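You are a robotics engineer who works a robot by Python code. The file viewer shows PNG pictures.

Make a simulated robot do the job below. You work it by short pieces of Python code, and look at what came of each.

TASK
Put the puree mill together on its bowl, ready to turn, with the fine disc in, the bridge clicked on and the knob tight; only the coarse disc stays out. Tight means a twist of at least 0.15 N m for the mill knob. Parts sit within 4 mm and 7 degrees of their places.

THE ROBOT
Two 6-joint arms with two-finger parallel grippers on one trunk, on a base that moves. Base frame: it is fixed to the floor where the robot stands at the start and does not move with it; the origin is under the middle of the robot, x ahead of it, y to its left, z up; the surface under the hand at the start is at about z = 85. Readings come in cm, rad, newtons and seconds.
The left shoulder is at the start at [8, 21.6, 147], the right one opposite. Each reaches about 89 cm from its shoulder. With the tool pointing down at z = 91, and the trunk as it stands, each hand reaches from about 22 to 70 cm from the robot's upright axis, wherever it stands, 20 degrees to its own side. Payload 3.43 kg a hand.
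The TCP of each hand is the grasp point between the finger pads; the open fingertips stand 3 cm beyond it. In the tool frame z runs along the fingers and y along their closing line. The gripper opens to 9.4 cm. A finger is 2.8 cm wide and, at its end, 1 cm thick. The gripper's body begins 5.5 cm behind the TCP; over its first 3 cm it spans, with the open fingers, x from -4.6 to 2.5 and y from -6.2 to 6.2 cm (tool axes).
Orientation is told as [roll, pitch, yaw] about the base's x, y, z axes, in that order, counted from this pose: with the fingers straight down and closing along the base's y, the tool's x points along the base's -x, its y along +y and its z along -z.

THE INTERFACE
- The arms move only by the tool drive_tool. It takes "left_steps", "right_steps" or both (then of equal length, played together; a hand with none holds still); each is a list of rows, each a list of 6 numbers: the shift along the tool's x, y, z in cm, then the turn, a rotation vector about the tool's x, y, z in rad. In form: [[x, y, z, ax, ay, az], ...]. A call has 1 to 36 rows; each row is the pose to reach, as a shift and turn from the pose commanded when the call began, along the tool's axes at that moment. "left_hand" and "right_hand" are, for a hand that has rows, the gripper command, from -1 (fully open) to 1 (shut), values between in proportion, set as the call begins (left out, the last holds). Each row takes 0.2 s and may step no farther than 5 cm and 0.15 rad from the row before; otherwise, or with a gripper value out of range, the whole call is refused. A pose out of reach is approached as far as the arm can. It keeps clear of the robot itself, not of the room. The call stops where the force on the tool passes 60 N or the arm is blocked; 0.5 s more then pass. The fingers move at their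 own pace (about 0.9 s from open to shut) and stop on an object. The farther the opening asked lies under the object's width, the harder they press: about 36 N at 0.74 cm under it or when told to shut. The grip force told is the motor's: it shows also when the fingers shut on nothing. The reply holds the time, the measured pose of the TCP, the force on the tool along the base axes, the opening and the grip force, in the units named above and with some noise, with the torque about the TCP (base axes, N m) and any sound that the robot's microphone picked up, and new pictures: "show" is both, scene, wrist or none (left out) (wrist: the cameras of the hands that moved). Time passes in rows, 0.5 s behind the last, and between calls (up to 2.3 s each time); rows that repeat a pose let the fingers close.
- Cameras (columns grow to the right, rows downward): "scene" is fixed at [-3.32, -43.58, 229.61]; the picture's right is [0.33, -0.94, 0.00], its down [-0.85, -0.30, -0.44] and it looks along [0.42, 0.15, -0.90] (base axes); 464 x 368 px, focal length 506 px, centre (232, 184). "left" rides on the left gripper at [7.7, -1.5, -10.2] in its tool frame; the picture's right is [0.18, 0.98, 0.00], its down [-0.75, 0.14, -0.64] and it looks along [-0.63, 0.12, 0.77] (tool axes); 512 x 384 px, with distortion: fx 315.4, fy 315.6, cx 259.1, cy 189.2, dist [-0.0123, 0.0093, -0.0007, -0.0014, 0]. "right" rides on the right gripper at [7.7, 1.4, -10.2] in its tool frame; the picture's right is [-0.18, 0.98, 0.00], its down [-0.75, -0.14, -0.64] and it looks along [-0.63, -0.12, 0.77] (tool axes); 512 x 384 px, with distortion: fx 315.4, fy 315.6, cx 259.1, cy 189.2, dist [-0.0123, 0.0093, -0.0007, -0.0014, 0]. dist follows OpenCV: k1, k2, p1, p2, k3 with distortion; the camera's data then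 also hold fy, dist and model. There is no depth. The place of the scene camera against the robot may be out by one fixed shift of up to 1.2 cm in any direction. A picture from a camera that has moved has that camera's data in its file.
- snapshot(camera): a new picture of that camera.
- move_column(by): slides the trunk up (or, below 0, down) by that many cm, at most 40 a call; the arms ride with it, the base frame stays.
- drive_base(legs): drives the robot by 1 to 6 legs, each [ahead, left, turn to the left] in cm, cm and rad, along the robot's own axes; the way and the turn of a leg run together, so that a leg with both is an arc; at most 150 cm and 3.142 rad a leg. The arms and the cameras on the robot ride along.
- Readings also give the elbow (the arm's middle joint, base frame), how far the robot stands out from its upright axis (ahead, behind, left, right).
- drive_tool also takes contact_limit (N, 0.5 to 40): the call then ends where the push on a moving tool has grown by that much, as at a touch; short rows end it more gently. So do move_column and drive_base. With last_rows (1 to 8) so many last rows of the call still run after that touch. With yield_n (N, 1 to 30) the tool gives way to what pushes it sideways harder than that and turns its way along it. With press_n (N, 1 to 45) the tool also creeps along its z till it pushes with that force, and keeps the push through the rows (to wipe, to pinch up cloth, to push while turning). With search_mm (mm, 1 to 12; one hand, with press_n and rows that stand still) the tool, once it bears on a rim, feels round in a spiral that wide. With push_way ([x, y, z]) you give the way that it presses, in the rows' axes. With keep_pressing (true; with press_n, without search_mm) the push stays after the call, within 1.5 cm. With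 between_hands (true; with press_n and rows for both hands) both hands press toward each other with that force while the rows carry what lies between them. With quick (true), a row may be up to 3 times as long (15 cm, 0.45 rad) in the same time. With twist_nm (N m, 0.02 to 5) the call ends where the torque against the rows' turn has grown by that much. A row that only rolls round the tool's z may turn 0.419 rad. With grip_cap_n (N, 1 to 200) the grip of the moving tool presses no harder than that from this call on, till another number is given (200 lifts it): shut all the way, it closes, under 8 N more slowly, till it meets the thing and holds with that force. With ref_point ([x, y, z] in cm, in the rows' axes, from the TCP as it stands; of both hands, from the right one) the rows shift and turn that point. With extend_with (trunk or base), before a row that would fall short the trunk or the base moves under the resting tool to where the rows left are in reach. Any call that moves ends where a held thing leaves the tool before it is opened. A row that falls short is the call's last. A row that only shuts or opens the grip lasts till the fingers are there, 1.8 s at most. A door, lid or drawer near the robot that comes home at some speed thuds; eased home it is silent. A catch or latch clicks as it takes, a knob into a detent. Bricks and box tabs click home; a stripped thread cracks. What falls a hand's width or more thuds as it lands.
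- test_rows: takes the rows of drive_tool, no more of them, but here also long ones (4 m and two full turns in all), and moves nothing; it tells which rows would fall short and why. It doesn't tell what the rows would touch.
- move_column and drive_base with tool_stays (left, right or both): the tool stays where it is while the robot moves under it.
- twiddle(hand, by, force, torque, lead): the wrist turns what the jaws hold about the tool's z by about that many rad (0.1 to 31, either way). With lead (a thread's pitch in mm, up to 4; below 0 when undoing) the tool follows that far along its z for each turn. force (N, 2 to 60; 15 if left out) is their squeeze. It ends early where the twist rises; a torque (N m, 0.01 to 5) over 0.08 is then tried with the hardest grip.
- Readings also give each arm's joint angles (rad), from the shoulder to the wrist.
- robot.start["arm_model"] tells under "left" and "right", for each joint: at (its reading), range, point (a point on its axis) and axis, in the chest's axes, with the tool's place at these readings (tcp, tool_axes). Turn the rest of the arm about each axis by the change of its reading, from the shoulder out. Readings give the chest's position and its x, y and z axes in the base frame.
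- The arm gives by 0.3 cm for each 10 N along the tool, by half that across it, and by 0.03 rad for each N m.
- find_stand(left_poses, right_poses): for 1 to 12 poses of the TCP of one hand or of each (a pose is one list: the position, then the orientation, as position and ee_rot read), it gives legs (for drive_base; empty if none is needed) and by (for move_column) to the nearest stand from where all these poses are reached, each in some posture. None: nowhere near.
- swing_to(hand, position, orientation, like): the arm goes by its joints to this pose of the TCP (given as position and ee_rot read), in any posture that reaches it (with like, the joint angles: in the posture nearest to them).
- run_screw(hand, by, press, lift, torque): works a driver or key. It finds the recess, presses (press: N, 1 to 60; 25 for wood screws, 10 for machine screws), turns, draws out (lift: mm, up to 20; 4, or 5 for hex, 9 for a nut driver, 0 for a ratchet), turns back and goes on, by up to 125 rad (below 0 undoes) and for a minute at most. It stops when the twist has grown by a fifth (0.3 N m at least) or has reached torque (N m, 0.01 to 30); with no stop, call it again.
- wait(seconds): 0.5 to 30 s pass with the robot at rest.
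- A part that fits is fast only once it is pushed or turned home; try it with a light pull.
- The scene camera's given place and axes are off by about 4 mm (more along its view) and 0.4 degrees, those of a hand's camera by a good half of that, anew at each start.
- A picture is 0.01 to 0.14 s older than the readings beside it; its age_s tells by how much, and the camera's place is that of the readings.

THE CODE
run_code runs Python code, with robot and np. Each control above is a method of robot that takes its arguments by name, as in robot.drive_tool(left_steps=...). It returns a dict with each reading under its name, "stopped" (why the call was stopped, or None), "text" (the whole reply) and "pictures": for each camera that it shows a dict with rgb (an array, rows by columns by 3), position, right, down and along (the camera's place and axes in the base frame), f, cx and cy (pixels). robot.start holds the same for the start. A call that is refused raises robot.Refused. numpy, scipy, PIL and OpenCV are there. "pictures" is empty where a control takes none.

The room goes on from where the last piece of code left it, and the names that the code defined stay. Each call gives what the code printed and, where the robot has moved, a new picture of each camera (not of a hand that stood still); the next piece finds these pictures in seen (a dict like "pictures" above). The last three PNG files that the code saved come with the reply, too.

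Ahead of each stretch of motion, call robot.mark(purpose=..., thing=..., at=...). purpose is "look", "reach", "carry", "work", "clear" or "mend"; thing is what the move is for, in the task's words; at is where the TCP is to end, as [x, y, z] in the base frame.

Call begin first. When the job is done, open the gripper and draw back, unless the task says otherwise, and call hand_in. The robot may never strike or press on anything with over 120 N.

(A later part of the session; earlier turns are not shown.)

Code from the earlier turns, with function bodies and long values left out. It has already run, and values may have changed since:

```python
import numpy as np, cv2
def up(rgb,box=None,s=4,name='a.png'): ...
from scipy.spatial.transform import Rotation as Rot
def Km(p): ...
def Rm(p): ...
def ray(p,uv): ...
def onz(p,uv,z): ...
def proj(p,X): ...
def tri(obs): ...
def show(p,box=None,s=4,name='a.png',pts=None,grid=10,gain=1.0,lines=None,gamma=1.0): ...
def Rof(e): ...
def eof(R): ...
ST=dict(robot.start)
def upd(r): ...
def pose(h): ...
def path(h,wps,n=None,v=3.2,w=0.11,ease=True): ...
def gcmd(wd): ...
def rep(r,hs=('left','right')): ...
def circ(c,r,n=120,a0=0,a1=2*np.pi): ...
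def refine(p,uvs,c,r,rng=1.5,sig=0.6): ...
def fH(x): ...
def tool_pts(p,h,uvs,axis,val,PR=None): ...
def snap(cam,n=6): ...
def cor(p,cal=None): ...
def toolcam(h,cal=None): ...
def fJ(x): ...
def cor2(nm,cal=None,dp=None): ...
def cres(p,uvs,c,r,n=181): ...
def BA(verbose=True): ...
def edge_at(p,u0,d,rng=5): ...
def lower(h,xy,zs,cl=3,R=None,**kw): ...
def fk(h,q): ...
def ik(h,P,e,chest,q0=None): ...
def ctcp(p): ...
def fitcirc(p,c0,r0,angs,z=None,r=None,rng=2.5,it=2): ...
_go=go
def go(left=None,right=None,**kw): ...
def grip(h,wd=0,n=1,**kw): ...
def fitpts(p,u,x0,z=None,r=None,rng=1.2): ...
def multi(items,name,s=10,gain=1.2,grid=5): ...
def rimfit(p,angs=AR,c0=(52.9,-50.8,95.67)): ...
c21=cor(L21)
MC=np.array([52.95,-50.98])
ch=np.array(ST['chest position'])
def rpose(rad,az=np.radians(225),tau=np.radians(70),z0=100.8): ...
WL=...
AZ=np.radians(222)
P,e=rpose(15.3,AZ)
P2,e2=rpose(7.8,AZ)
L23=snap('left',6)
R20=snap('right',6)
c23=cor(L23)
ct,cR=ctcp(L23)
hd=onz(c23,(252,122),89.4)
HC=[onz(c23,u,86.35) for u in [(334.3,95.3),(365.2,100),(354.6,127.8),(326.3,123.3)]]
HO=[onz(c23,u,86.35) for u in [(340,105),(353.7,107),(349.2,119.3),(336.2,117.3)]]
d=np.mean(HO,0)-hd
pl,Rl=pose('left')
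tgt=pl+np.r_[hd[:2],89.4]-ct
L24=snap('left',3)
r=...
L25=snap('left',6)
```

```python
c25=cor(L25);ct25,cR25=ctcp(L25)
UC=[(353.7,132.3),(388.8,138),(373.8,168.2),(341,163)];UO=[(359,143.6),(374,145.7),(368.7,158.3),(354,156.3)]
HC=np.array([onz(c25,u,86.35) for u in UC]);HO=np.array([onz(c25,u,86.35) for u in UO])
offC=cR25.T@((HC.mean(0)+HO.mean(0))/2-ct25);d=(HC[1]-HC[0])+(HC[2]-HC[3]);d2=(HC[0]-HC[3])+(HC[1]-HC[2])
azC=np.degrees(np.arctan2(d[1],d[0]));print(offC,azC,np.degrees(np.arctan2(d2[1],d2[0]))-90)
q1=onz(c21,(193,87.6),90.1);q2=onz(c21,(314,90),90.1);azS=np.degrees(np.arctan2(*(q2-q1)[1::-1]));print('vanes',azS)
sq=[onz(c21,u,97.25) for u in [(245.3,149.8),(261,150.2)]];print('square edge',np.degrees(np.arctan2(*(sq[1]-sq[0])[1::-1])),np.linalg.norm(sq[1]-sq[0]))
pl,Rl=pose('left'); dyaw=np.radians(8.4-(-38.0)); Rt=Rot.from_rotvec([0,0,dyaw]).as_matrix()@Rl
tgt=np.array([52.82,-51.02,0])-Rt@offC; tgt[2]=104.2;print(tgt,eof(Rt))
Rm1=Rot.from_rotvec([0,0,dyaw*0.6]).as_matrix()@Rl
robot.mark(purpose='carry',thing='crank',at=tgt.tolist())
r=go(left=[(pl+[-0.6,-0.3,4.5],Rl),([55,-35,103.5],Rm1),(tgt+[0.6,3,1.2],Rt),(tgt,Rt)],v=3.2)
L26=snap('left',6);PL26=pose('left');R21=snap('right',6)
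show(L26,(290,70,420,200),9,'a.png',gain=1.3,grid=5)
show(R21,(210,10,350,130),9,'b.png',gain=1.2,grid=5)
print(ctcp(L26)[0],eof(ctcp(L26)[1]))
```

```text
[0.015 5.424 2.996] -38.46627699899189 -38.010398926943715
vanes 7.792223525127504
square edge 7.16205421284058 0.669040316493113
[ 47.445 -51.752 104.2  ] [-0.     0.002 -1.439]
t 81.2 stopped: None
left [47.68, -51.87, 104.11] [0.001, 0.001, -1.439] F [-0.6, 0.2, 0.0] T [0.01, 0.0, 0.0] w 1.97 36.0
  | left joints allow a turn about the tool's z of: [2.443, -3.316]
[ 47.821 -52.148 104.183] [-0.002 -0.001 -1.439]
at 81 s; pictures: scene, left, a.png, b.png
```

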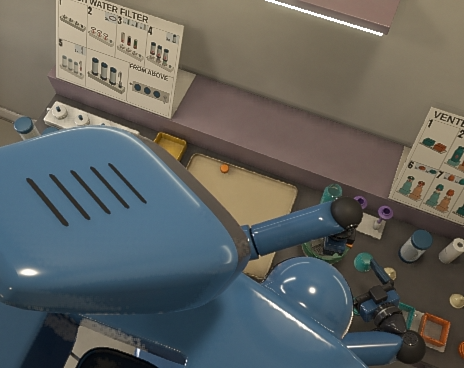

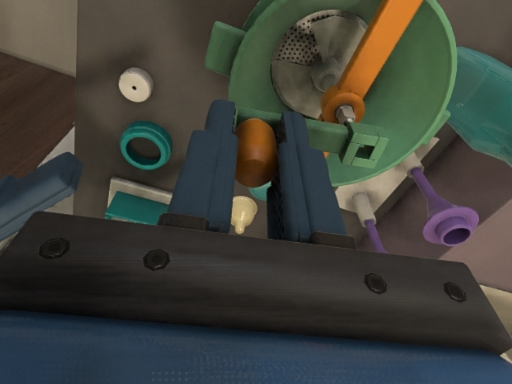

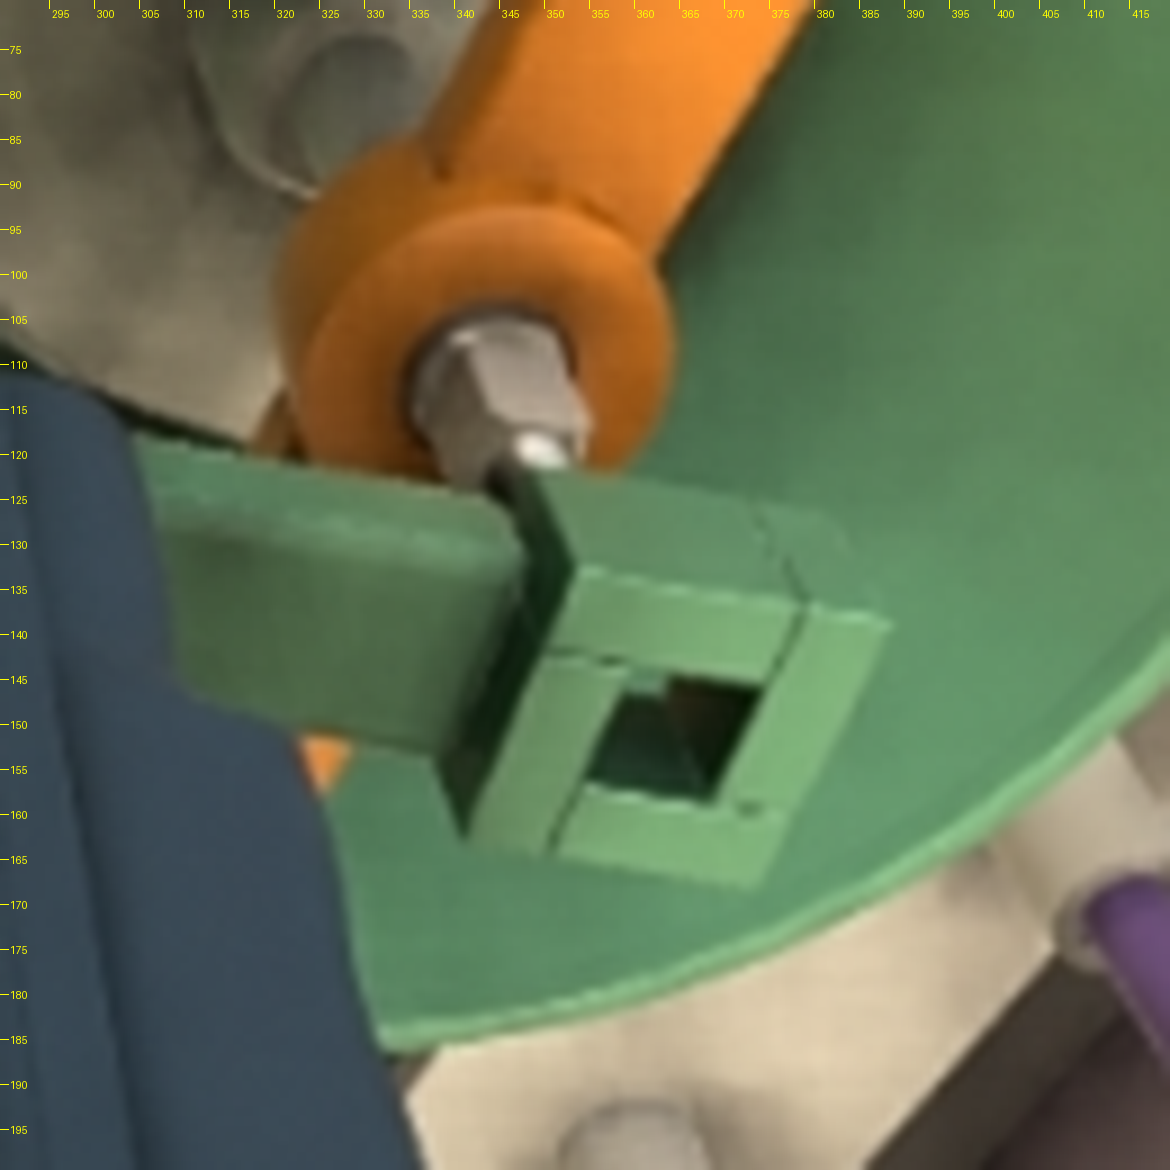

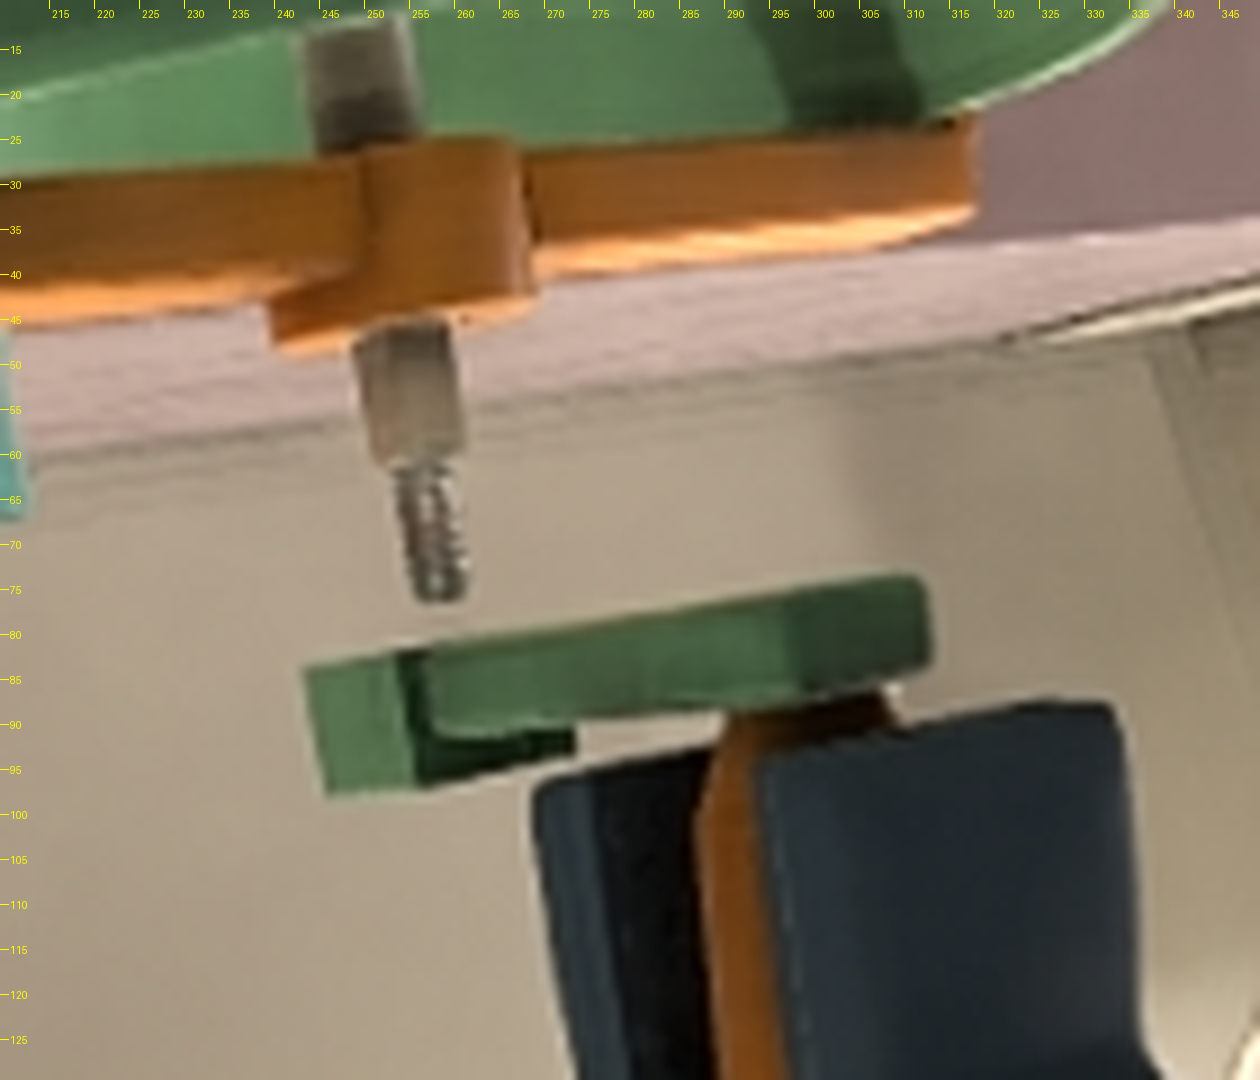

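```python
c26=cor(L26);ct26,cR26=ctcp(L26);cr=cor(R21)
def onplane(p,uv,P0,n):
    v=ray(p,uv);o=np.array(p['position']);return o+v*np.dot(P0-o,n)/np.dot(v,n)
def side(p,uv):
    n=np.r_[MC-np.array(p['position'])[:2],0];n/=np.linalg.norm(n);X=onplane(p,uv,np.r_[MC,99],n);t=np.array([-n[1],n[0],0]);return np.array([np.dot(X-np.r_[MC,0],t),X[2]]),t
for nm,u in (('bridge hub top',(254.2,45.8)),('square top',(255.9,60.3)),('tip',(258.2,76.3)),('crank top',(259.75,95.6)),('shaft low',(249,15))): print(nm,side(cr,u)[0])
tl=side(cr,(258,76))[1];print(tl)
UC2=[(353.7,132.4),(388.8,138.8),(373.6,168.3),(341.2,163)];UO2=[(359.2,143.8),(374.2,146),(368.8,158.8),(354.2,156.5)]
zt=ct26[2]-2.996
hole=np.mean([onz(c26,u,zt) for u in UC2+UO2],0);print('hole',hole)
dzs=side(cr,(259.75,95.6))[0][1]-side(cr,(254.2,45.8))[0][1];print(dzs)
ub=[(323.3,112),(327,103),(336,95),(346,92.2),(357,95),(364.3,106),(362,117)]
for dz in (dzs,4.0):
    print(dz,'bridge hub',fitpts(L26,ub,[53,-51.3,97.2,1.2],z=zt-dz,rng=0.6))
    print('  sq corners',np.mean([onz(c26,u,zt-dz+0.05) for u in [(351.3,106.5),(336.3,116.5)]],0))
```

```text
bridge hub top [-0.064 97.538]
square top [-0.113 98.612]
tip [-0.135 99.839]
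crank top [ -0.262 101.354]
shaft low [-0.084 95.33 ]
[-0.626  0.78   0.   ]
hole [ 53.2   -51.43  101.187]
3.816570180713299
3.816570180713299 bridge hub (array([ 52.914, -51.358,  97.37 ,   1.181]), array([ 0.1, -0.2,  0.1, -0.1,  0.1,  0.1, -0.1]))
  sq corners [ 52.895 -51.301  97.42 ]
4.0 bridge hub (array([ 52.994, -51.428,  97.187,   1.194]), array([ 0.1, -0.2,  0.1, -0.1,  0.1,  0.1, -0.1]))
  sq corners [ 52.974 -51.371  97.237]
at 81 s; pictures: none, as the robot has not moved
```

```python
def rel(h,W,cl=None,rvs=None,**kw):
    p0,R=pose(h); rows=[list(R.T@np.array(w,float))+(list(R.T@np.array(rvs[i],float)) if rvs is not None else [0,0,0]) for i,w in enumerate(W)]
    if cl: kw['contact_limit']=cl
    r=upd(robot.drive_tool(**{h+'_steps':rows},**kw)); rep(r,(h,)); return r
pl,Rl=pose('left')
robot.mark(purpose='carry',thing='crank',at=(pl+[-0.2,0.02,-1.35]).tolist())
r=rel('left',[[-0.21,0.02,-0.1],[-0.21,0.02,-0.35],[-0.21,0.02,-0.7],[-0.21,0.02,-1.05],[-0.21,0.02,-1.35]],cl=3)
L27=snap('left',6);PL27=pose('left');R22=snap('right',6)
show(L27,(310,95,400,185),13,'a.png',gain=1.4,grid=5)
show(R22,(225,25,315,105),13,'b.png',gain=1.3,grid=5)
print(ctcp(L27)[0])
```

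```text
t 81.7 stopped: None
left [47.68, -51.85, 104.11] [0.001, 0.001, -1.439] F [0.7, 0.3, -0.3] T [0.01, -0.01, 0.0] w 1.97 36.4
  | left hand out of reach, approached as far as the arm can: row 2 (row 2: the arm would meet the robot's body; short by 0.4 cm and 0.0 rad)
  | left joints allow a turn about the tool's z of: [2.443, -3.316]
[ 47.827 -52.134 104.179]
at 82 s; pictures: scene, a.png, b.png
```

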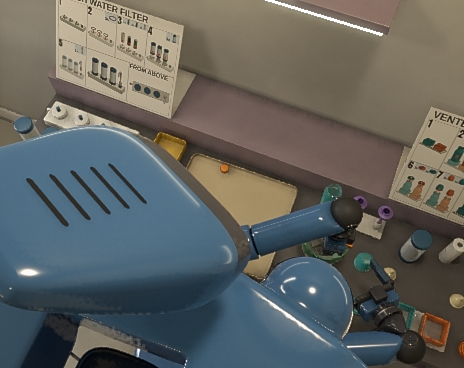

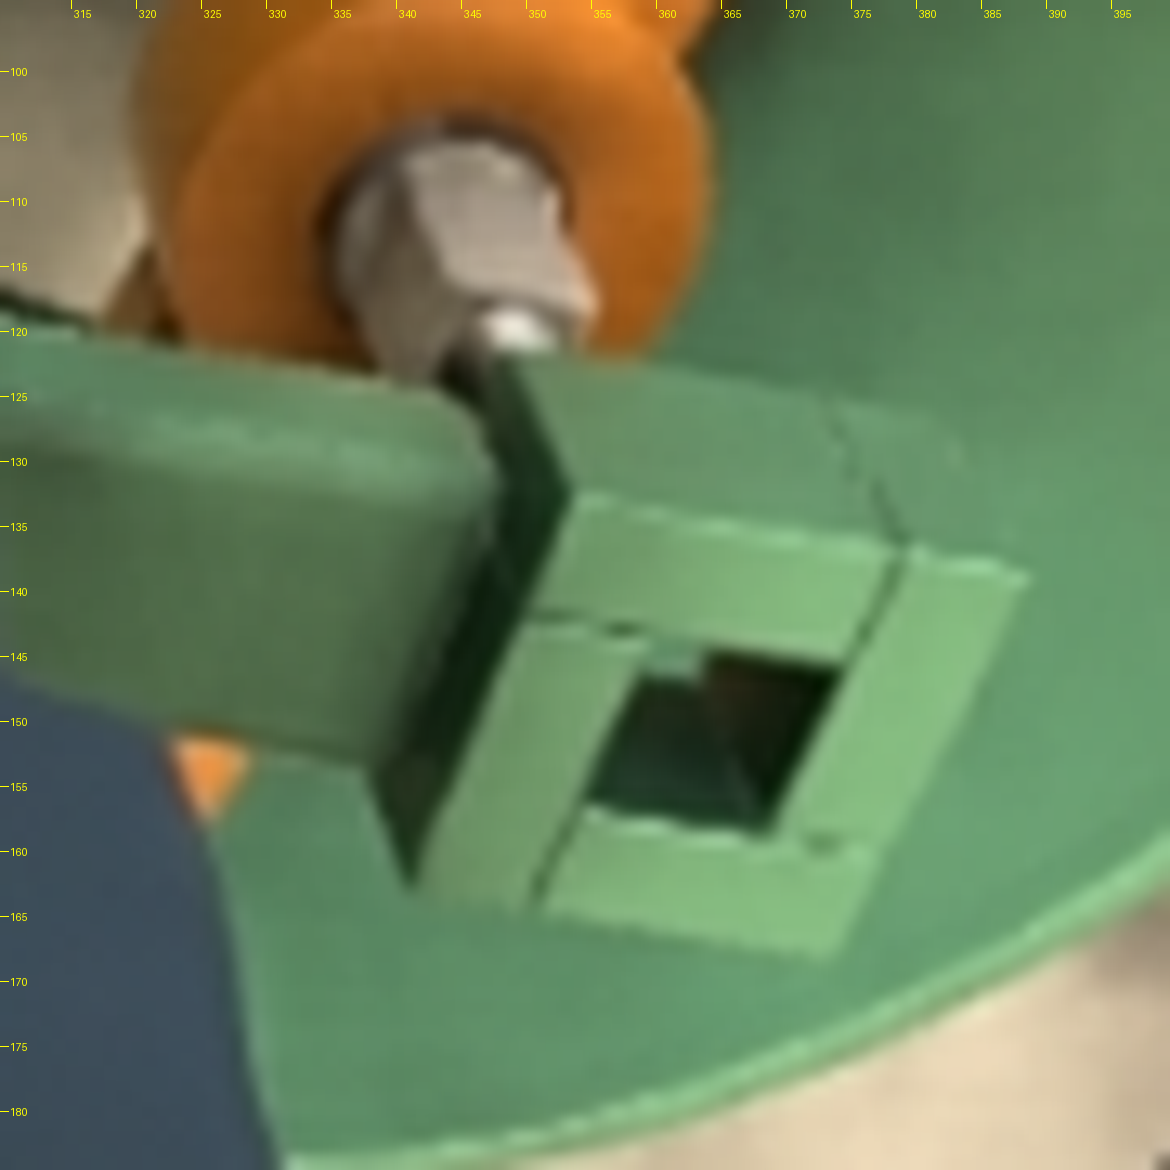

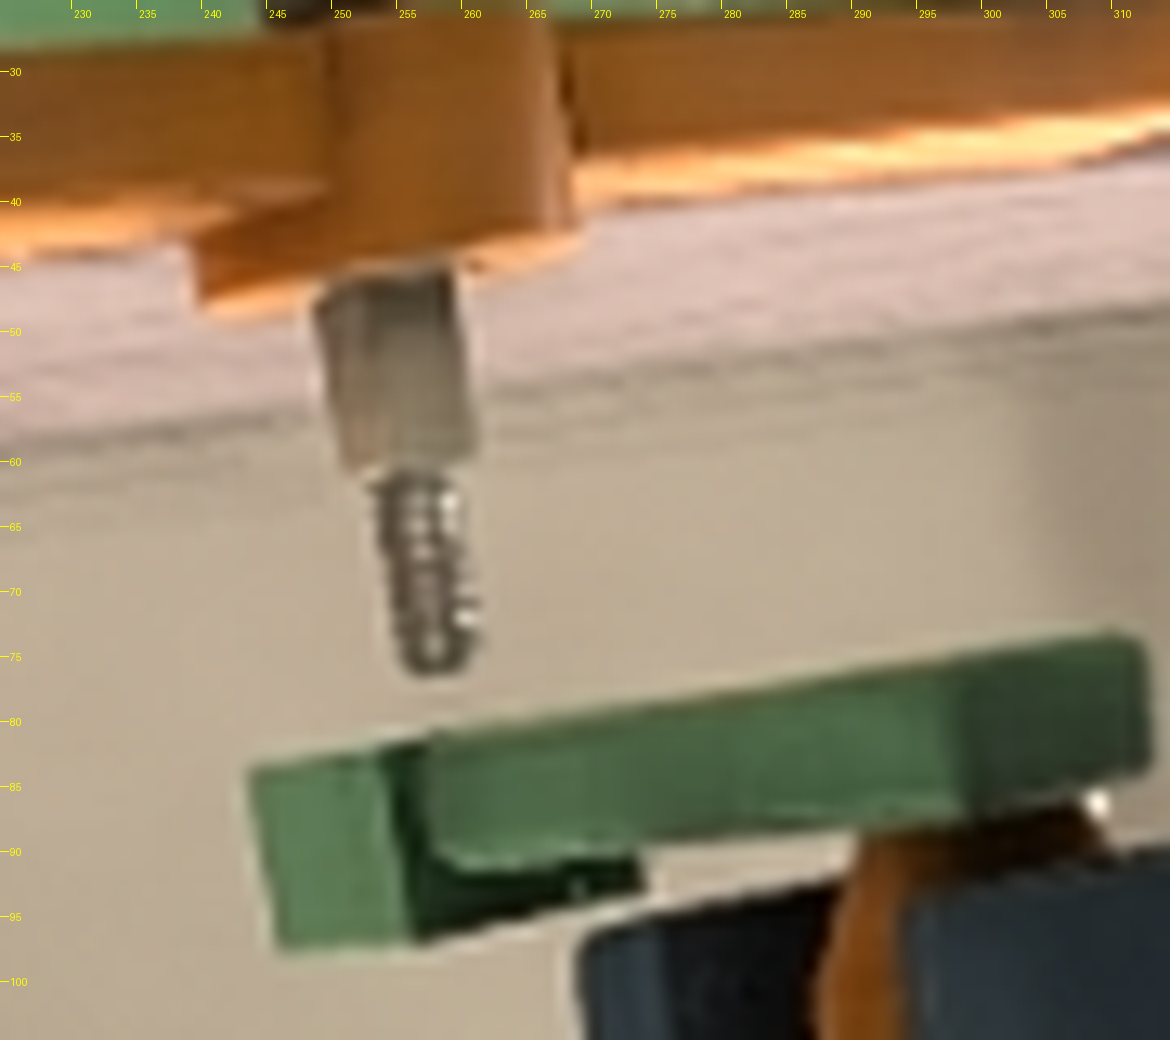

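```python
def trel(h,W,other=None):
    a={}
    for hh,WW in ((h,W),(('right' if h=='left' else 'left'),other)):
        if WW is None: continue
        p0,R=pose(hh); a[hh+'_steps']=[list(R.T@np.array(w,float))+[0,0,0] for w in WW]
    return robot.test_rows(**a)['text'][:170]
print(ST['left_joint angles'],ST['left_elbow'],ST['right_elbow'])
for W in ([[0,0,-0.5]],[[0,0,-3]],[[-1,0,0]],[[0,-1,0]],[[1,0,-3]],[[0,1,-3]],[[-1,0,2]],[[-2,0,4]],[[1.5,-3,0]],[[3,-3,-3]]):
    print(W,trel('left',W))
pr,Rr=pose('right'); b=-Rr[:,2]
for d in (2,3):
    print('right back',d,trel('left',[[0,0,0],[-0.2,0,-3]],[b*d,b*d]))
```

```text
[-0.995, 0.67, 0.0, 1.138, 0.0, -1.808, -0.443] [30.55, -25.05, 120.81] [15.5, -44.42, 110.4]
[[0, 0, -0.5]] every row is in reach
[[0, 0, -3]] every row is in reach
[[-1, 0, 0]] left hand would fall short: row 1 (row 1: the arm would meet the robot's body; short by 1.0 cm and 0.0 rad; no clear posture reaches the last pose from here; it does with
[[0, -1, 0]] left hand would fall short: row 1 (row 1: the arm would meet the robot's body; short by 1.0 cm and 0.0 rad; no clear posture reaches the last pose from here; it does with
[[1, 0, -3]] every row is in reach
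[[0, 1, -3]] every row is in reach
[[-1, 0, 2]] left hand would fall short: row 1 (row 1: the arm would meet the robot's body; short by 2.2 cm and 0.0 rad; no clear posture reaches the last pose from here; it does with
[[-2, 0, 4]] left hand would fall short: row 1 (row 1: the arm would meet the robot's body; short by 4.5 cm and 0.0 rad; no clear posture reaches the last pose from here; it does with
[[1.5, -3, 0]] left hand would fall short: row 1 (row 1: the arm would meet the robot's body; short by 3.3 cm and 0.0 rad; no clear posture reaches the last pose from here; it does with
[[3, -3, -3]] left hand would fall short: row 1 (row 1: the arm would meet the robot's body; short by 2.5 cm and 0.0 rad; no clear posture reaches the last pose from here; it does with
right back 2 left hand would fall short: row 2 (row 2: the arm would meet the robot's body; short by 2.9 cm and 0.0 rad; no clear posture reaches the last pose from here; it does with
right back 3 left hand would fall short: row 2 (row 2: the arm would meet the robot's body; short by 2.9 cm and 0.0 rad; no clear posture reaches the last pose from here; it does with
at 82 s; pictures: scene
```

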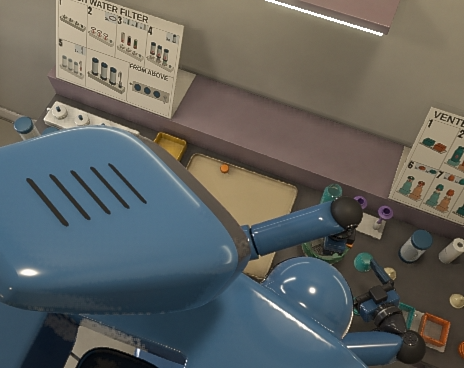

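```python
robot.mark(purpose='mend',thing='crank',at=pose('left')[0].tolist())
r=upd(robot.drive_base(legs=[[0,0,-0.1]],tool_stays='both')); rep(r); print(r['robot x, y, heading'],r['left_joint angles'],r['right_joint angles'])
for W in ([[-1,0,0]],[[-0.3,0,-3]],[[1.2,-3,-3]]): print(W,trel('left',W))
L27=snap('left',6);PL27=pose('left');R22=snap('right',6)
show(L27,(310,85,400,175),13,'a.png',gain=1.4,grid=5)
show(R22,(225,25,315,105),13,'b.png',gain=1.3,grid=5)
print(ctcp(L27)[0],eof(ctcp(L27)[1]))
```

```text
t 83.2 stopped: None
left [47.6, -51.85, 104.19] [0.0, -0.002, -1.436] F [0.0, 0.6, -0.6] T [-0.03, 0.04, 0.02] w 1.97 36.1
right [41.46, -61.33, 103.65] [-0.005, -1.219, 0.736] F [0.5, 0.9, -1.1] T [0.0, -0.02, 0.01] w 9.38 0.0
[8.37, -25.51, -0.104] [-0.916, 0.606, 0.0, 1.253, 0.003, -1.857, -0.415] [1.018, -0.171, 0.0, 1.862, 1.237, -1.876, -1.553]
[[-1, 0, 0]] every row is in reach
[[-0.3, 0, -3]] every row is in reach
[[1.2, -3, -3]] every row is in reach
[ 47.729 -52.101 104.159] [-0.004 -0.001 -1.435]
at 83 s; pictures: scene, a.png, b.png
```

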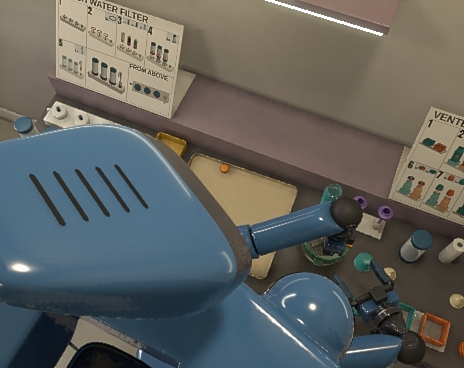

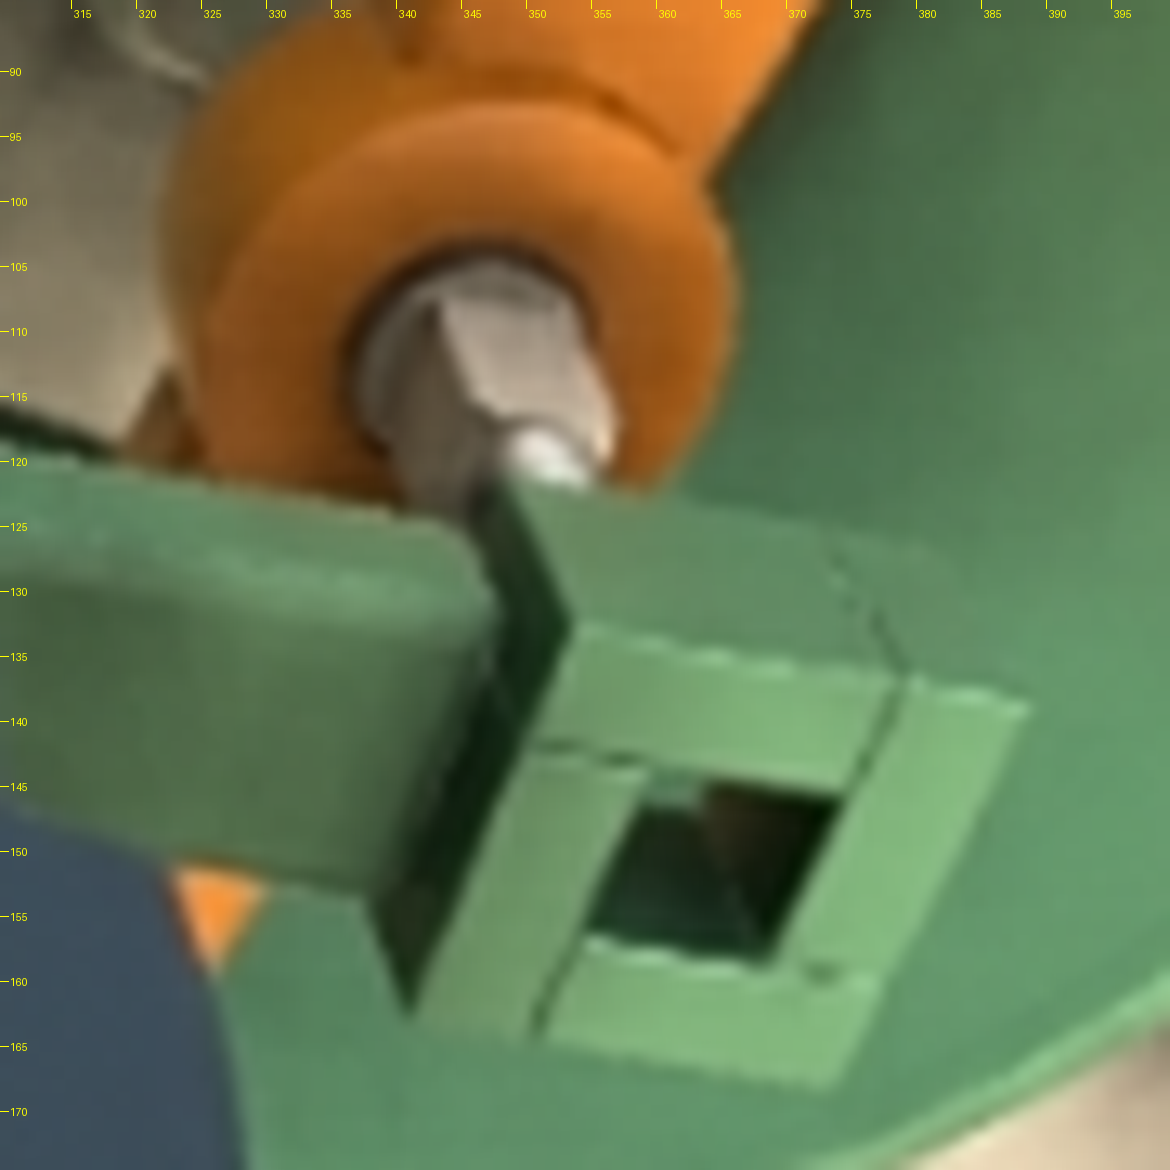

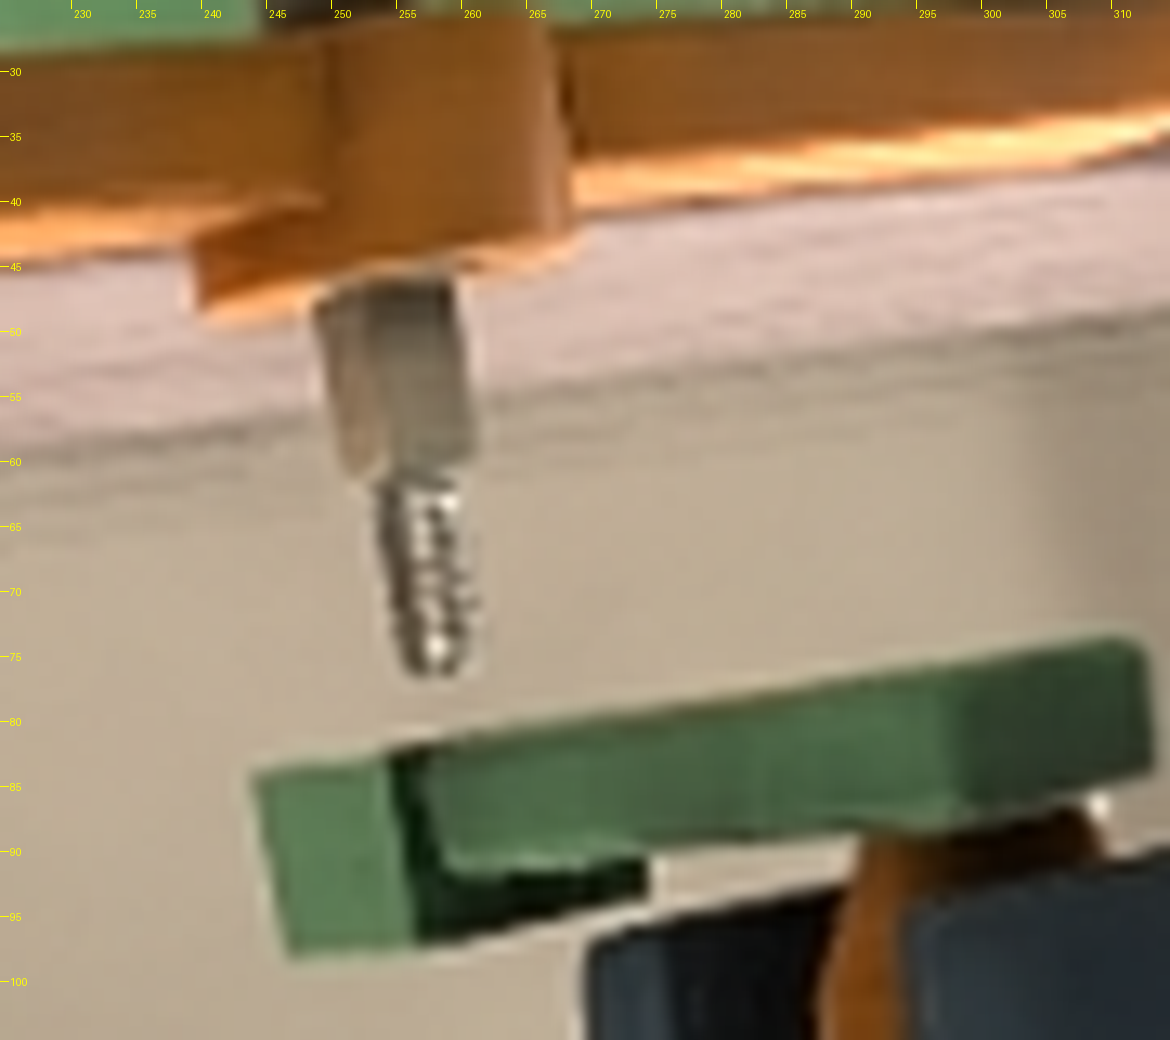

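```python
pl,Rl=pose('left')
robot.mark(purpose='carry',thing='crank',at=(pl+[-0.1,0.03,-1.4]).tolist())
r=rel('left',[[-0.1,0.03,-0.15],[-0.1,0.03,-0.4],[-0.1,0.03,-0.75],[-0.1,0.03,-1.1],[-0.1,0.03,-1.4]],cl=3)
L28=snap('left',6);PL28=pose('left');R23=snap('right',6)
show(L28,(310,95,400,185),13,'a.png',gain=1.4,grid=5)
show(R23,(225,25,315,105),13,'b.png',gain=1.3,grid=5)
print(ctcp(L28)[0])
```

```text
t 84.6 stopped: None
left [47.53, -51.75, 102.75] [0.0, -0.002, -1.436] F [0.1, 0.3, -0.4] T [0.01, -0.01, -0.03] w 1.97 36.0
  | left joints allow a turn about the tool's z of: [2.443, -3.316]
[ 47.684 -51.999 102.789]
at 85 s; pictures: scene, left, a.png, b.png
```

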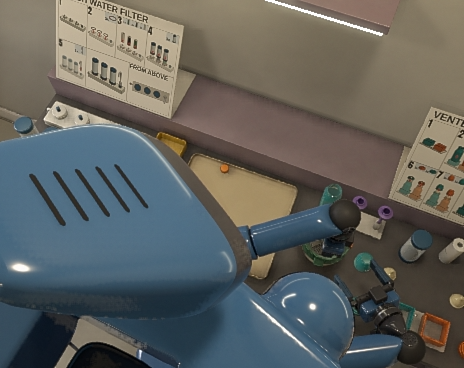

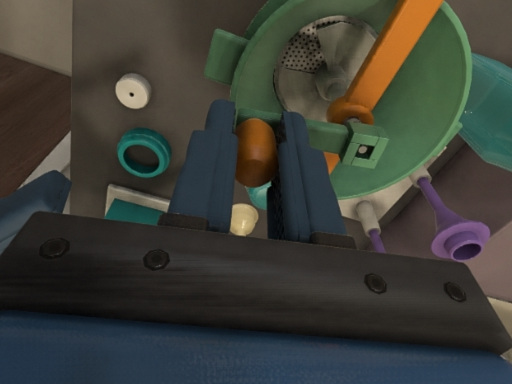

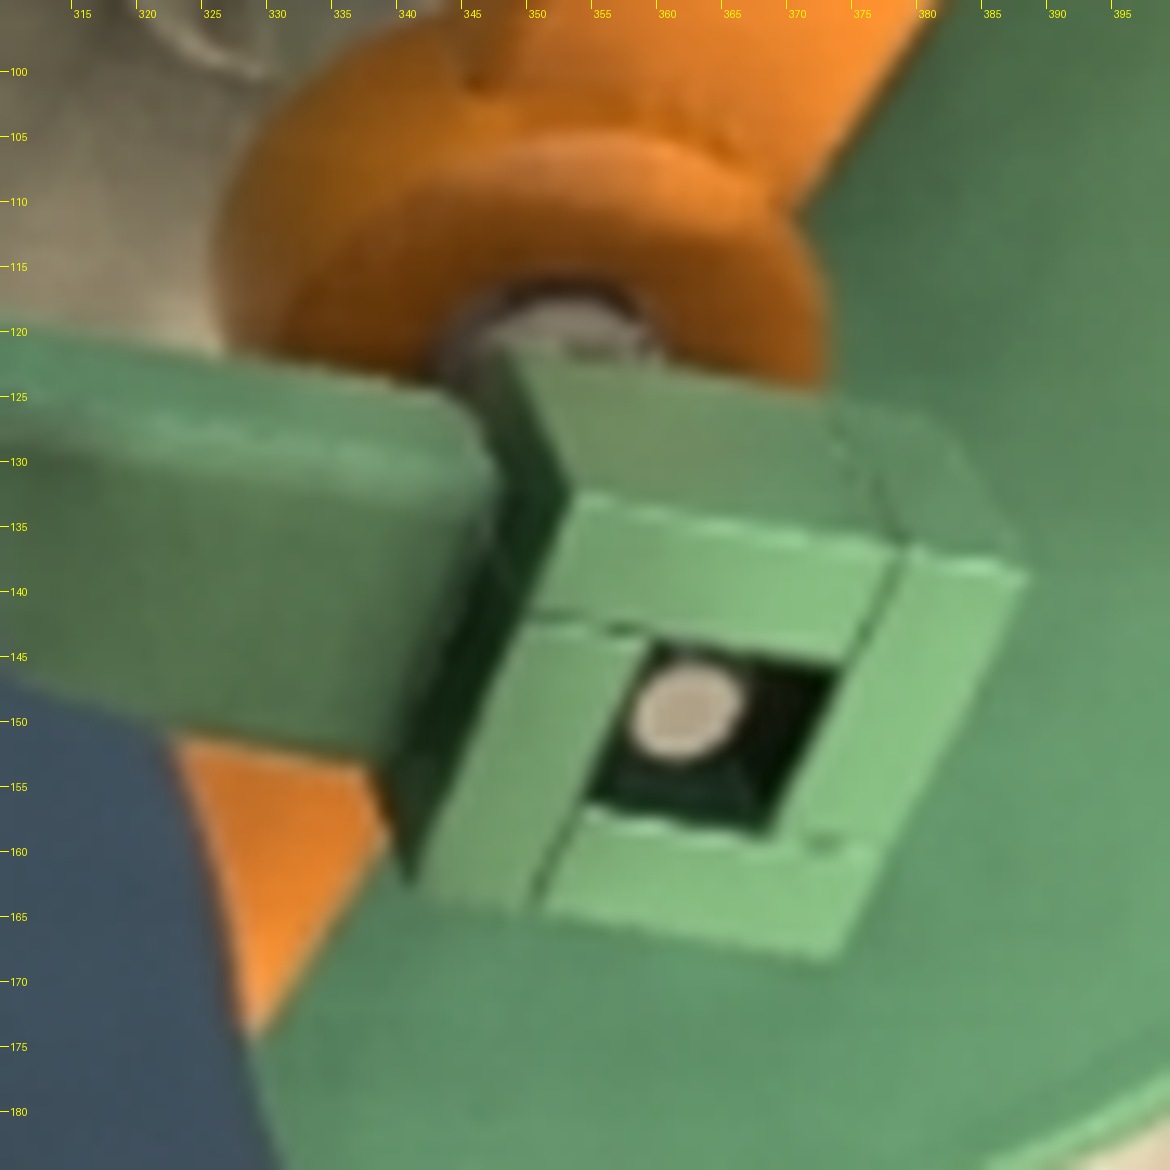

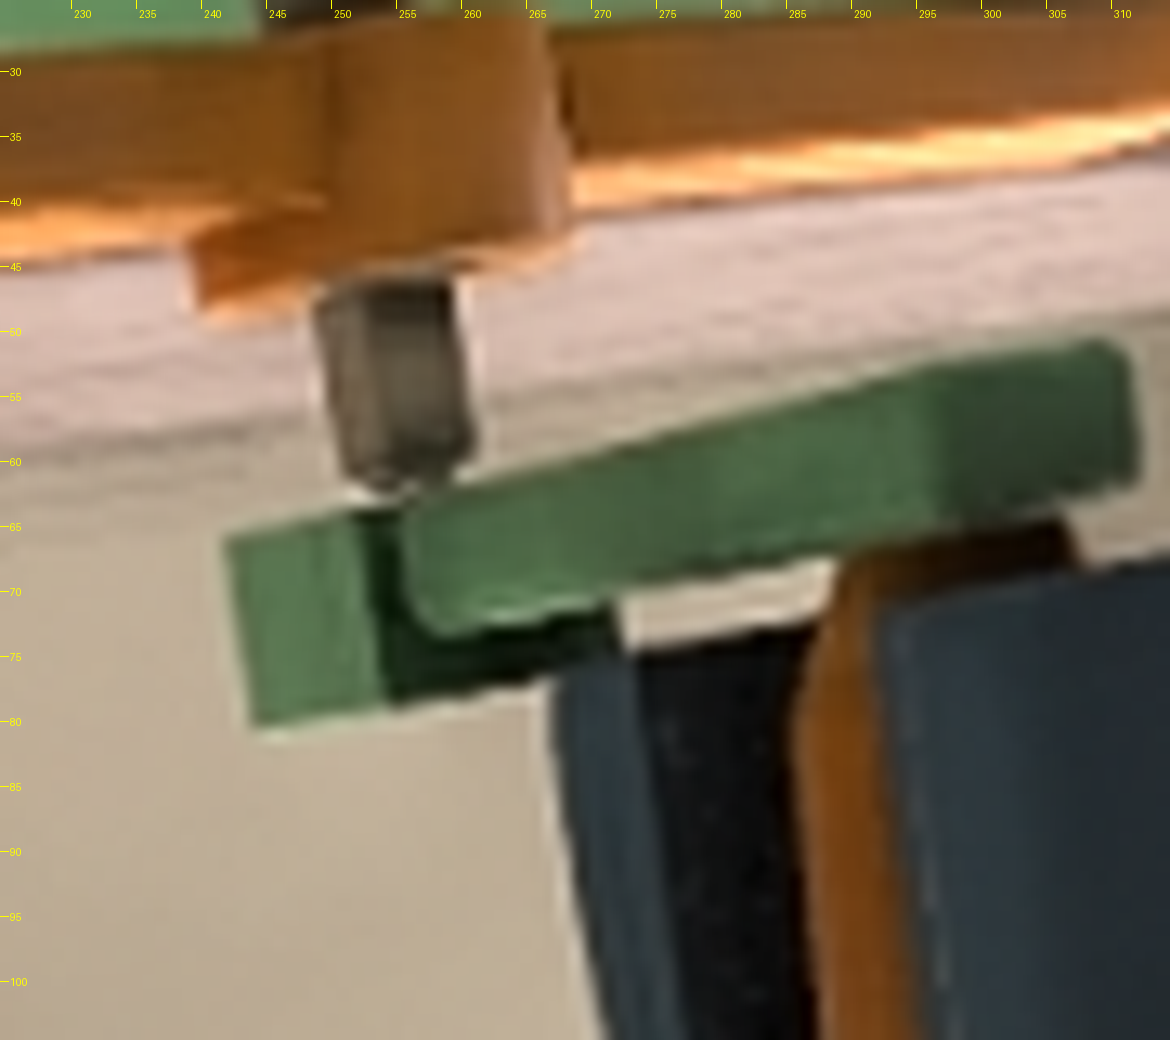

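```python
pl,Rl=pose('left')
robot.mark(purpose='carry',thing='crank',at=(pl+[-0.04,0,-1.35]).tolist())
r=rel('left',[[-0.05,0.0,-z] for z in (0.12,0.25,0.4,0.6,0.8,1.0,1.15,1.3,1.45,1.6,1.75)],cl=3.5)
L29=snap('left',6);PL29=pose('left');R24=snap('right',6)
show(L29,(310,105,400,195),12,'a.png',gain=1.4,grid=5)
show(R24,(225,15,315,95),12,'b.png',gain=1.3,grid=5)
print(ctcp(L29)[0])
```

```text
t 87.1 stopped: stopped in row 10 (left hand): the force on the tool changed by as much as was asked; the commanded pose now lies on the row's line, as far along as the tool got
left [47.41, -51.8, 101.6] [0.002, -0.002, -1.436] F [-0.8, 0.0, 1.1] T [0.0, -0.04, 0.0] w 1.97 36.3
  | left joints allow a turn about the tool's z of: [2.443, -3.316]
  | stopped in row 10 (left hand): the force on the tool changed by as much as was asked; the commanded pose now lies on the row's line, as far along as the tool got
[ 47.538 -51.983 101.541]
at 87 s; pictures: scene, left, a.png, b.png
```

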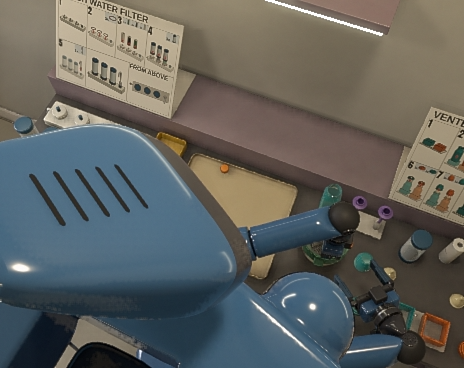

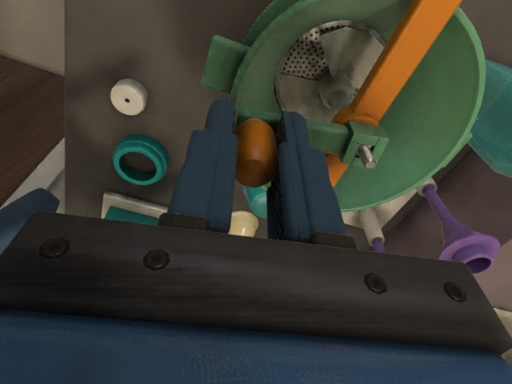

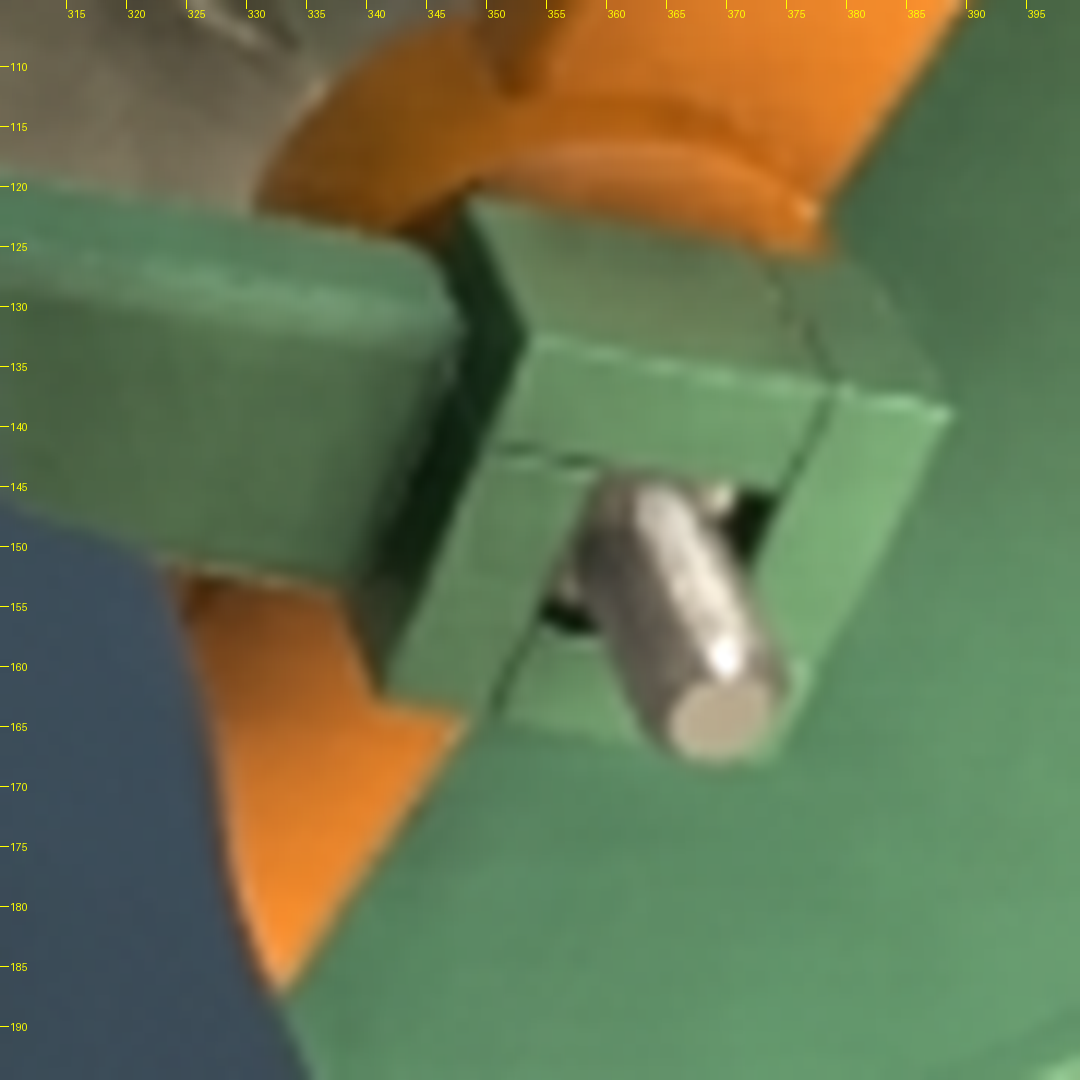

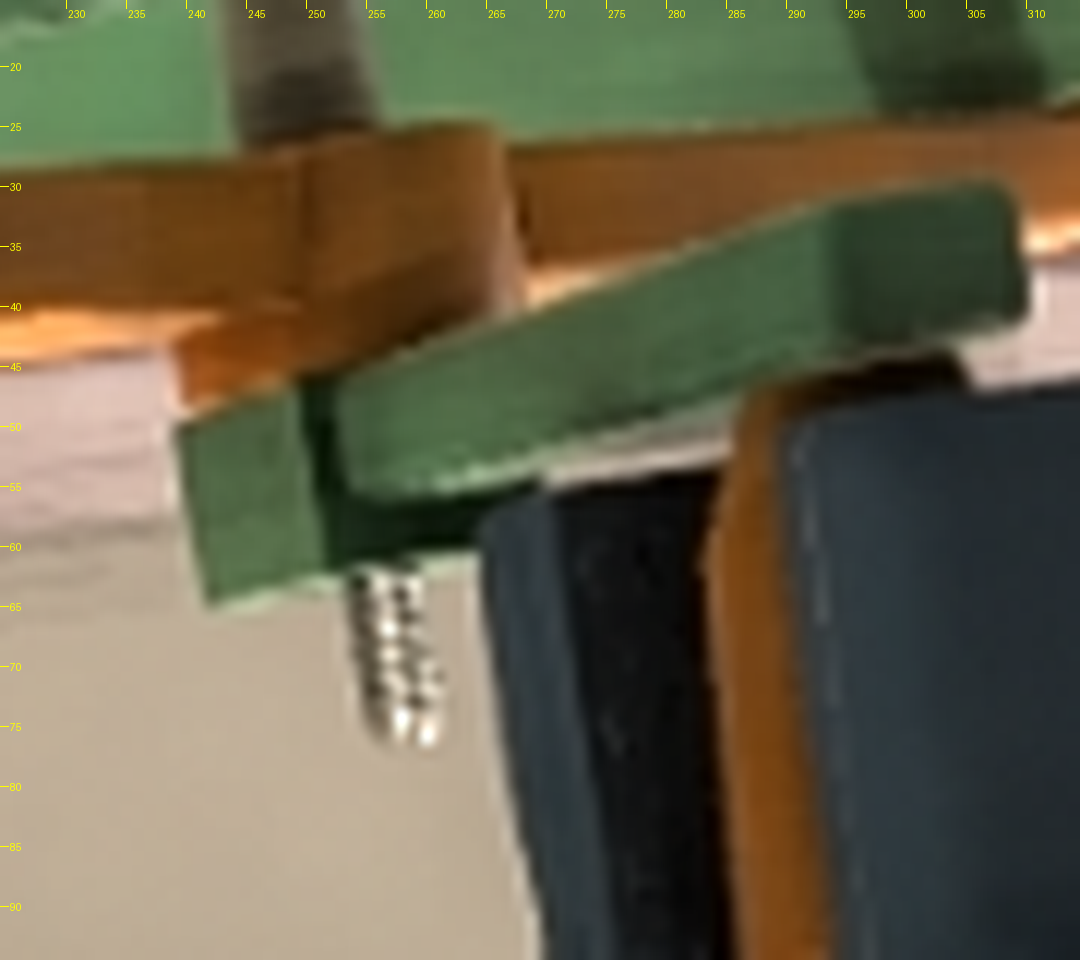

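```python
pl,Rl=pose('left'); dA=np.radians(33.0)
n=9; tt=np.arange(1,n+1)/n; tt=0.5*tt+0.5*tt*tt*(3-2*tt)
rv=Rl.T@np.array([0,0,dA])
rows=[]
for t_ in tt:
    Rr_=Rot.from_rotvec(rv*t_).as_matrix(); rows.append(list(offC-Rr_@offC)+list(rv*t_))
t=robot.test_rows(left_steps=rows)['text'];print(t)
if 'every row' in t:
    robot.mark(purpose='work',thing='crank',at=(pl+Rl@np.array(rows[-1][:3])).tolist())
    r=upd(robot.drive_tool(left_steps=rows,contact_limit=6)); rep(r,('left',))
    L30=snap('left',6);PL30=pose('left');R25=snap('right',6)
    multi([(L29,(250,0,430,200)),(L30,(250,0,430,200))],'a.png',s=4,gain=1.3,grid=10)
    show(R25,(150,0,350,130),6,'b.png',gain=1.3,grid=10)
```

```text
every row is in reach
t 89.4 stopped: None
left [48.58, -54.56, 101.7] [0.001, -0.003, -0.861] F [0.5, 0.6, -0.4] T [0.01, -0.04, -0.02] w 1.97 36.7
  | left joints allow a turn about the tool's z of: [3.142, -2.793]
at 89 s; pictures: scene, left, a.png, b.png
```

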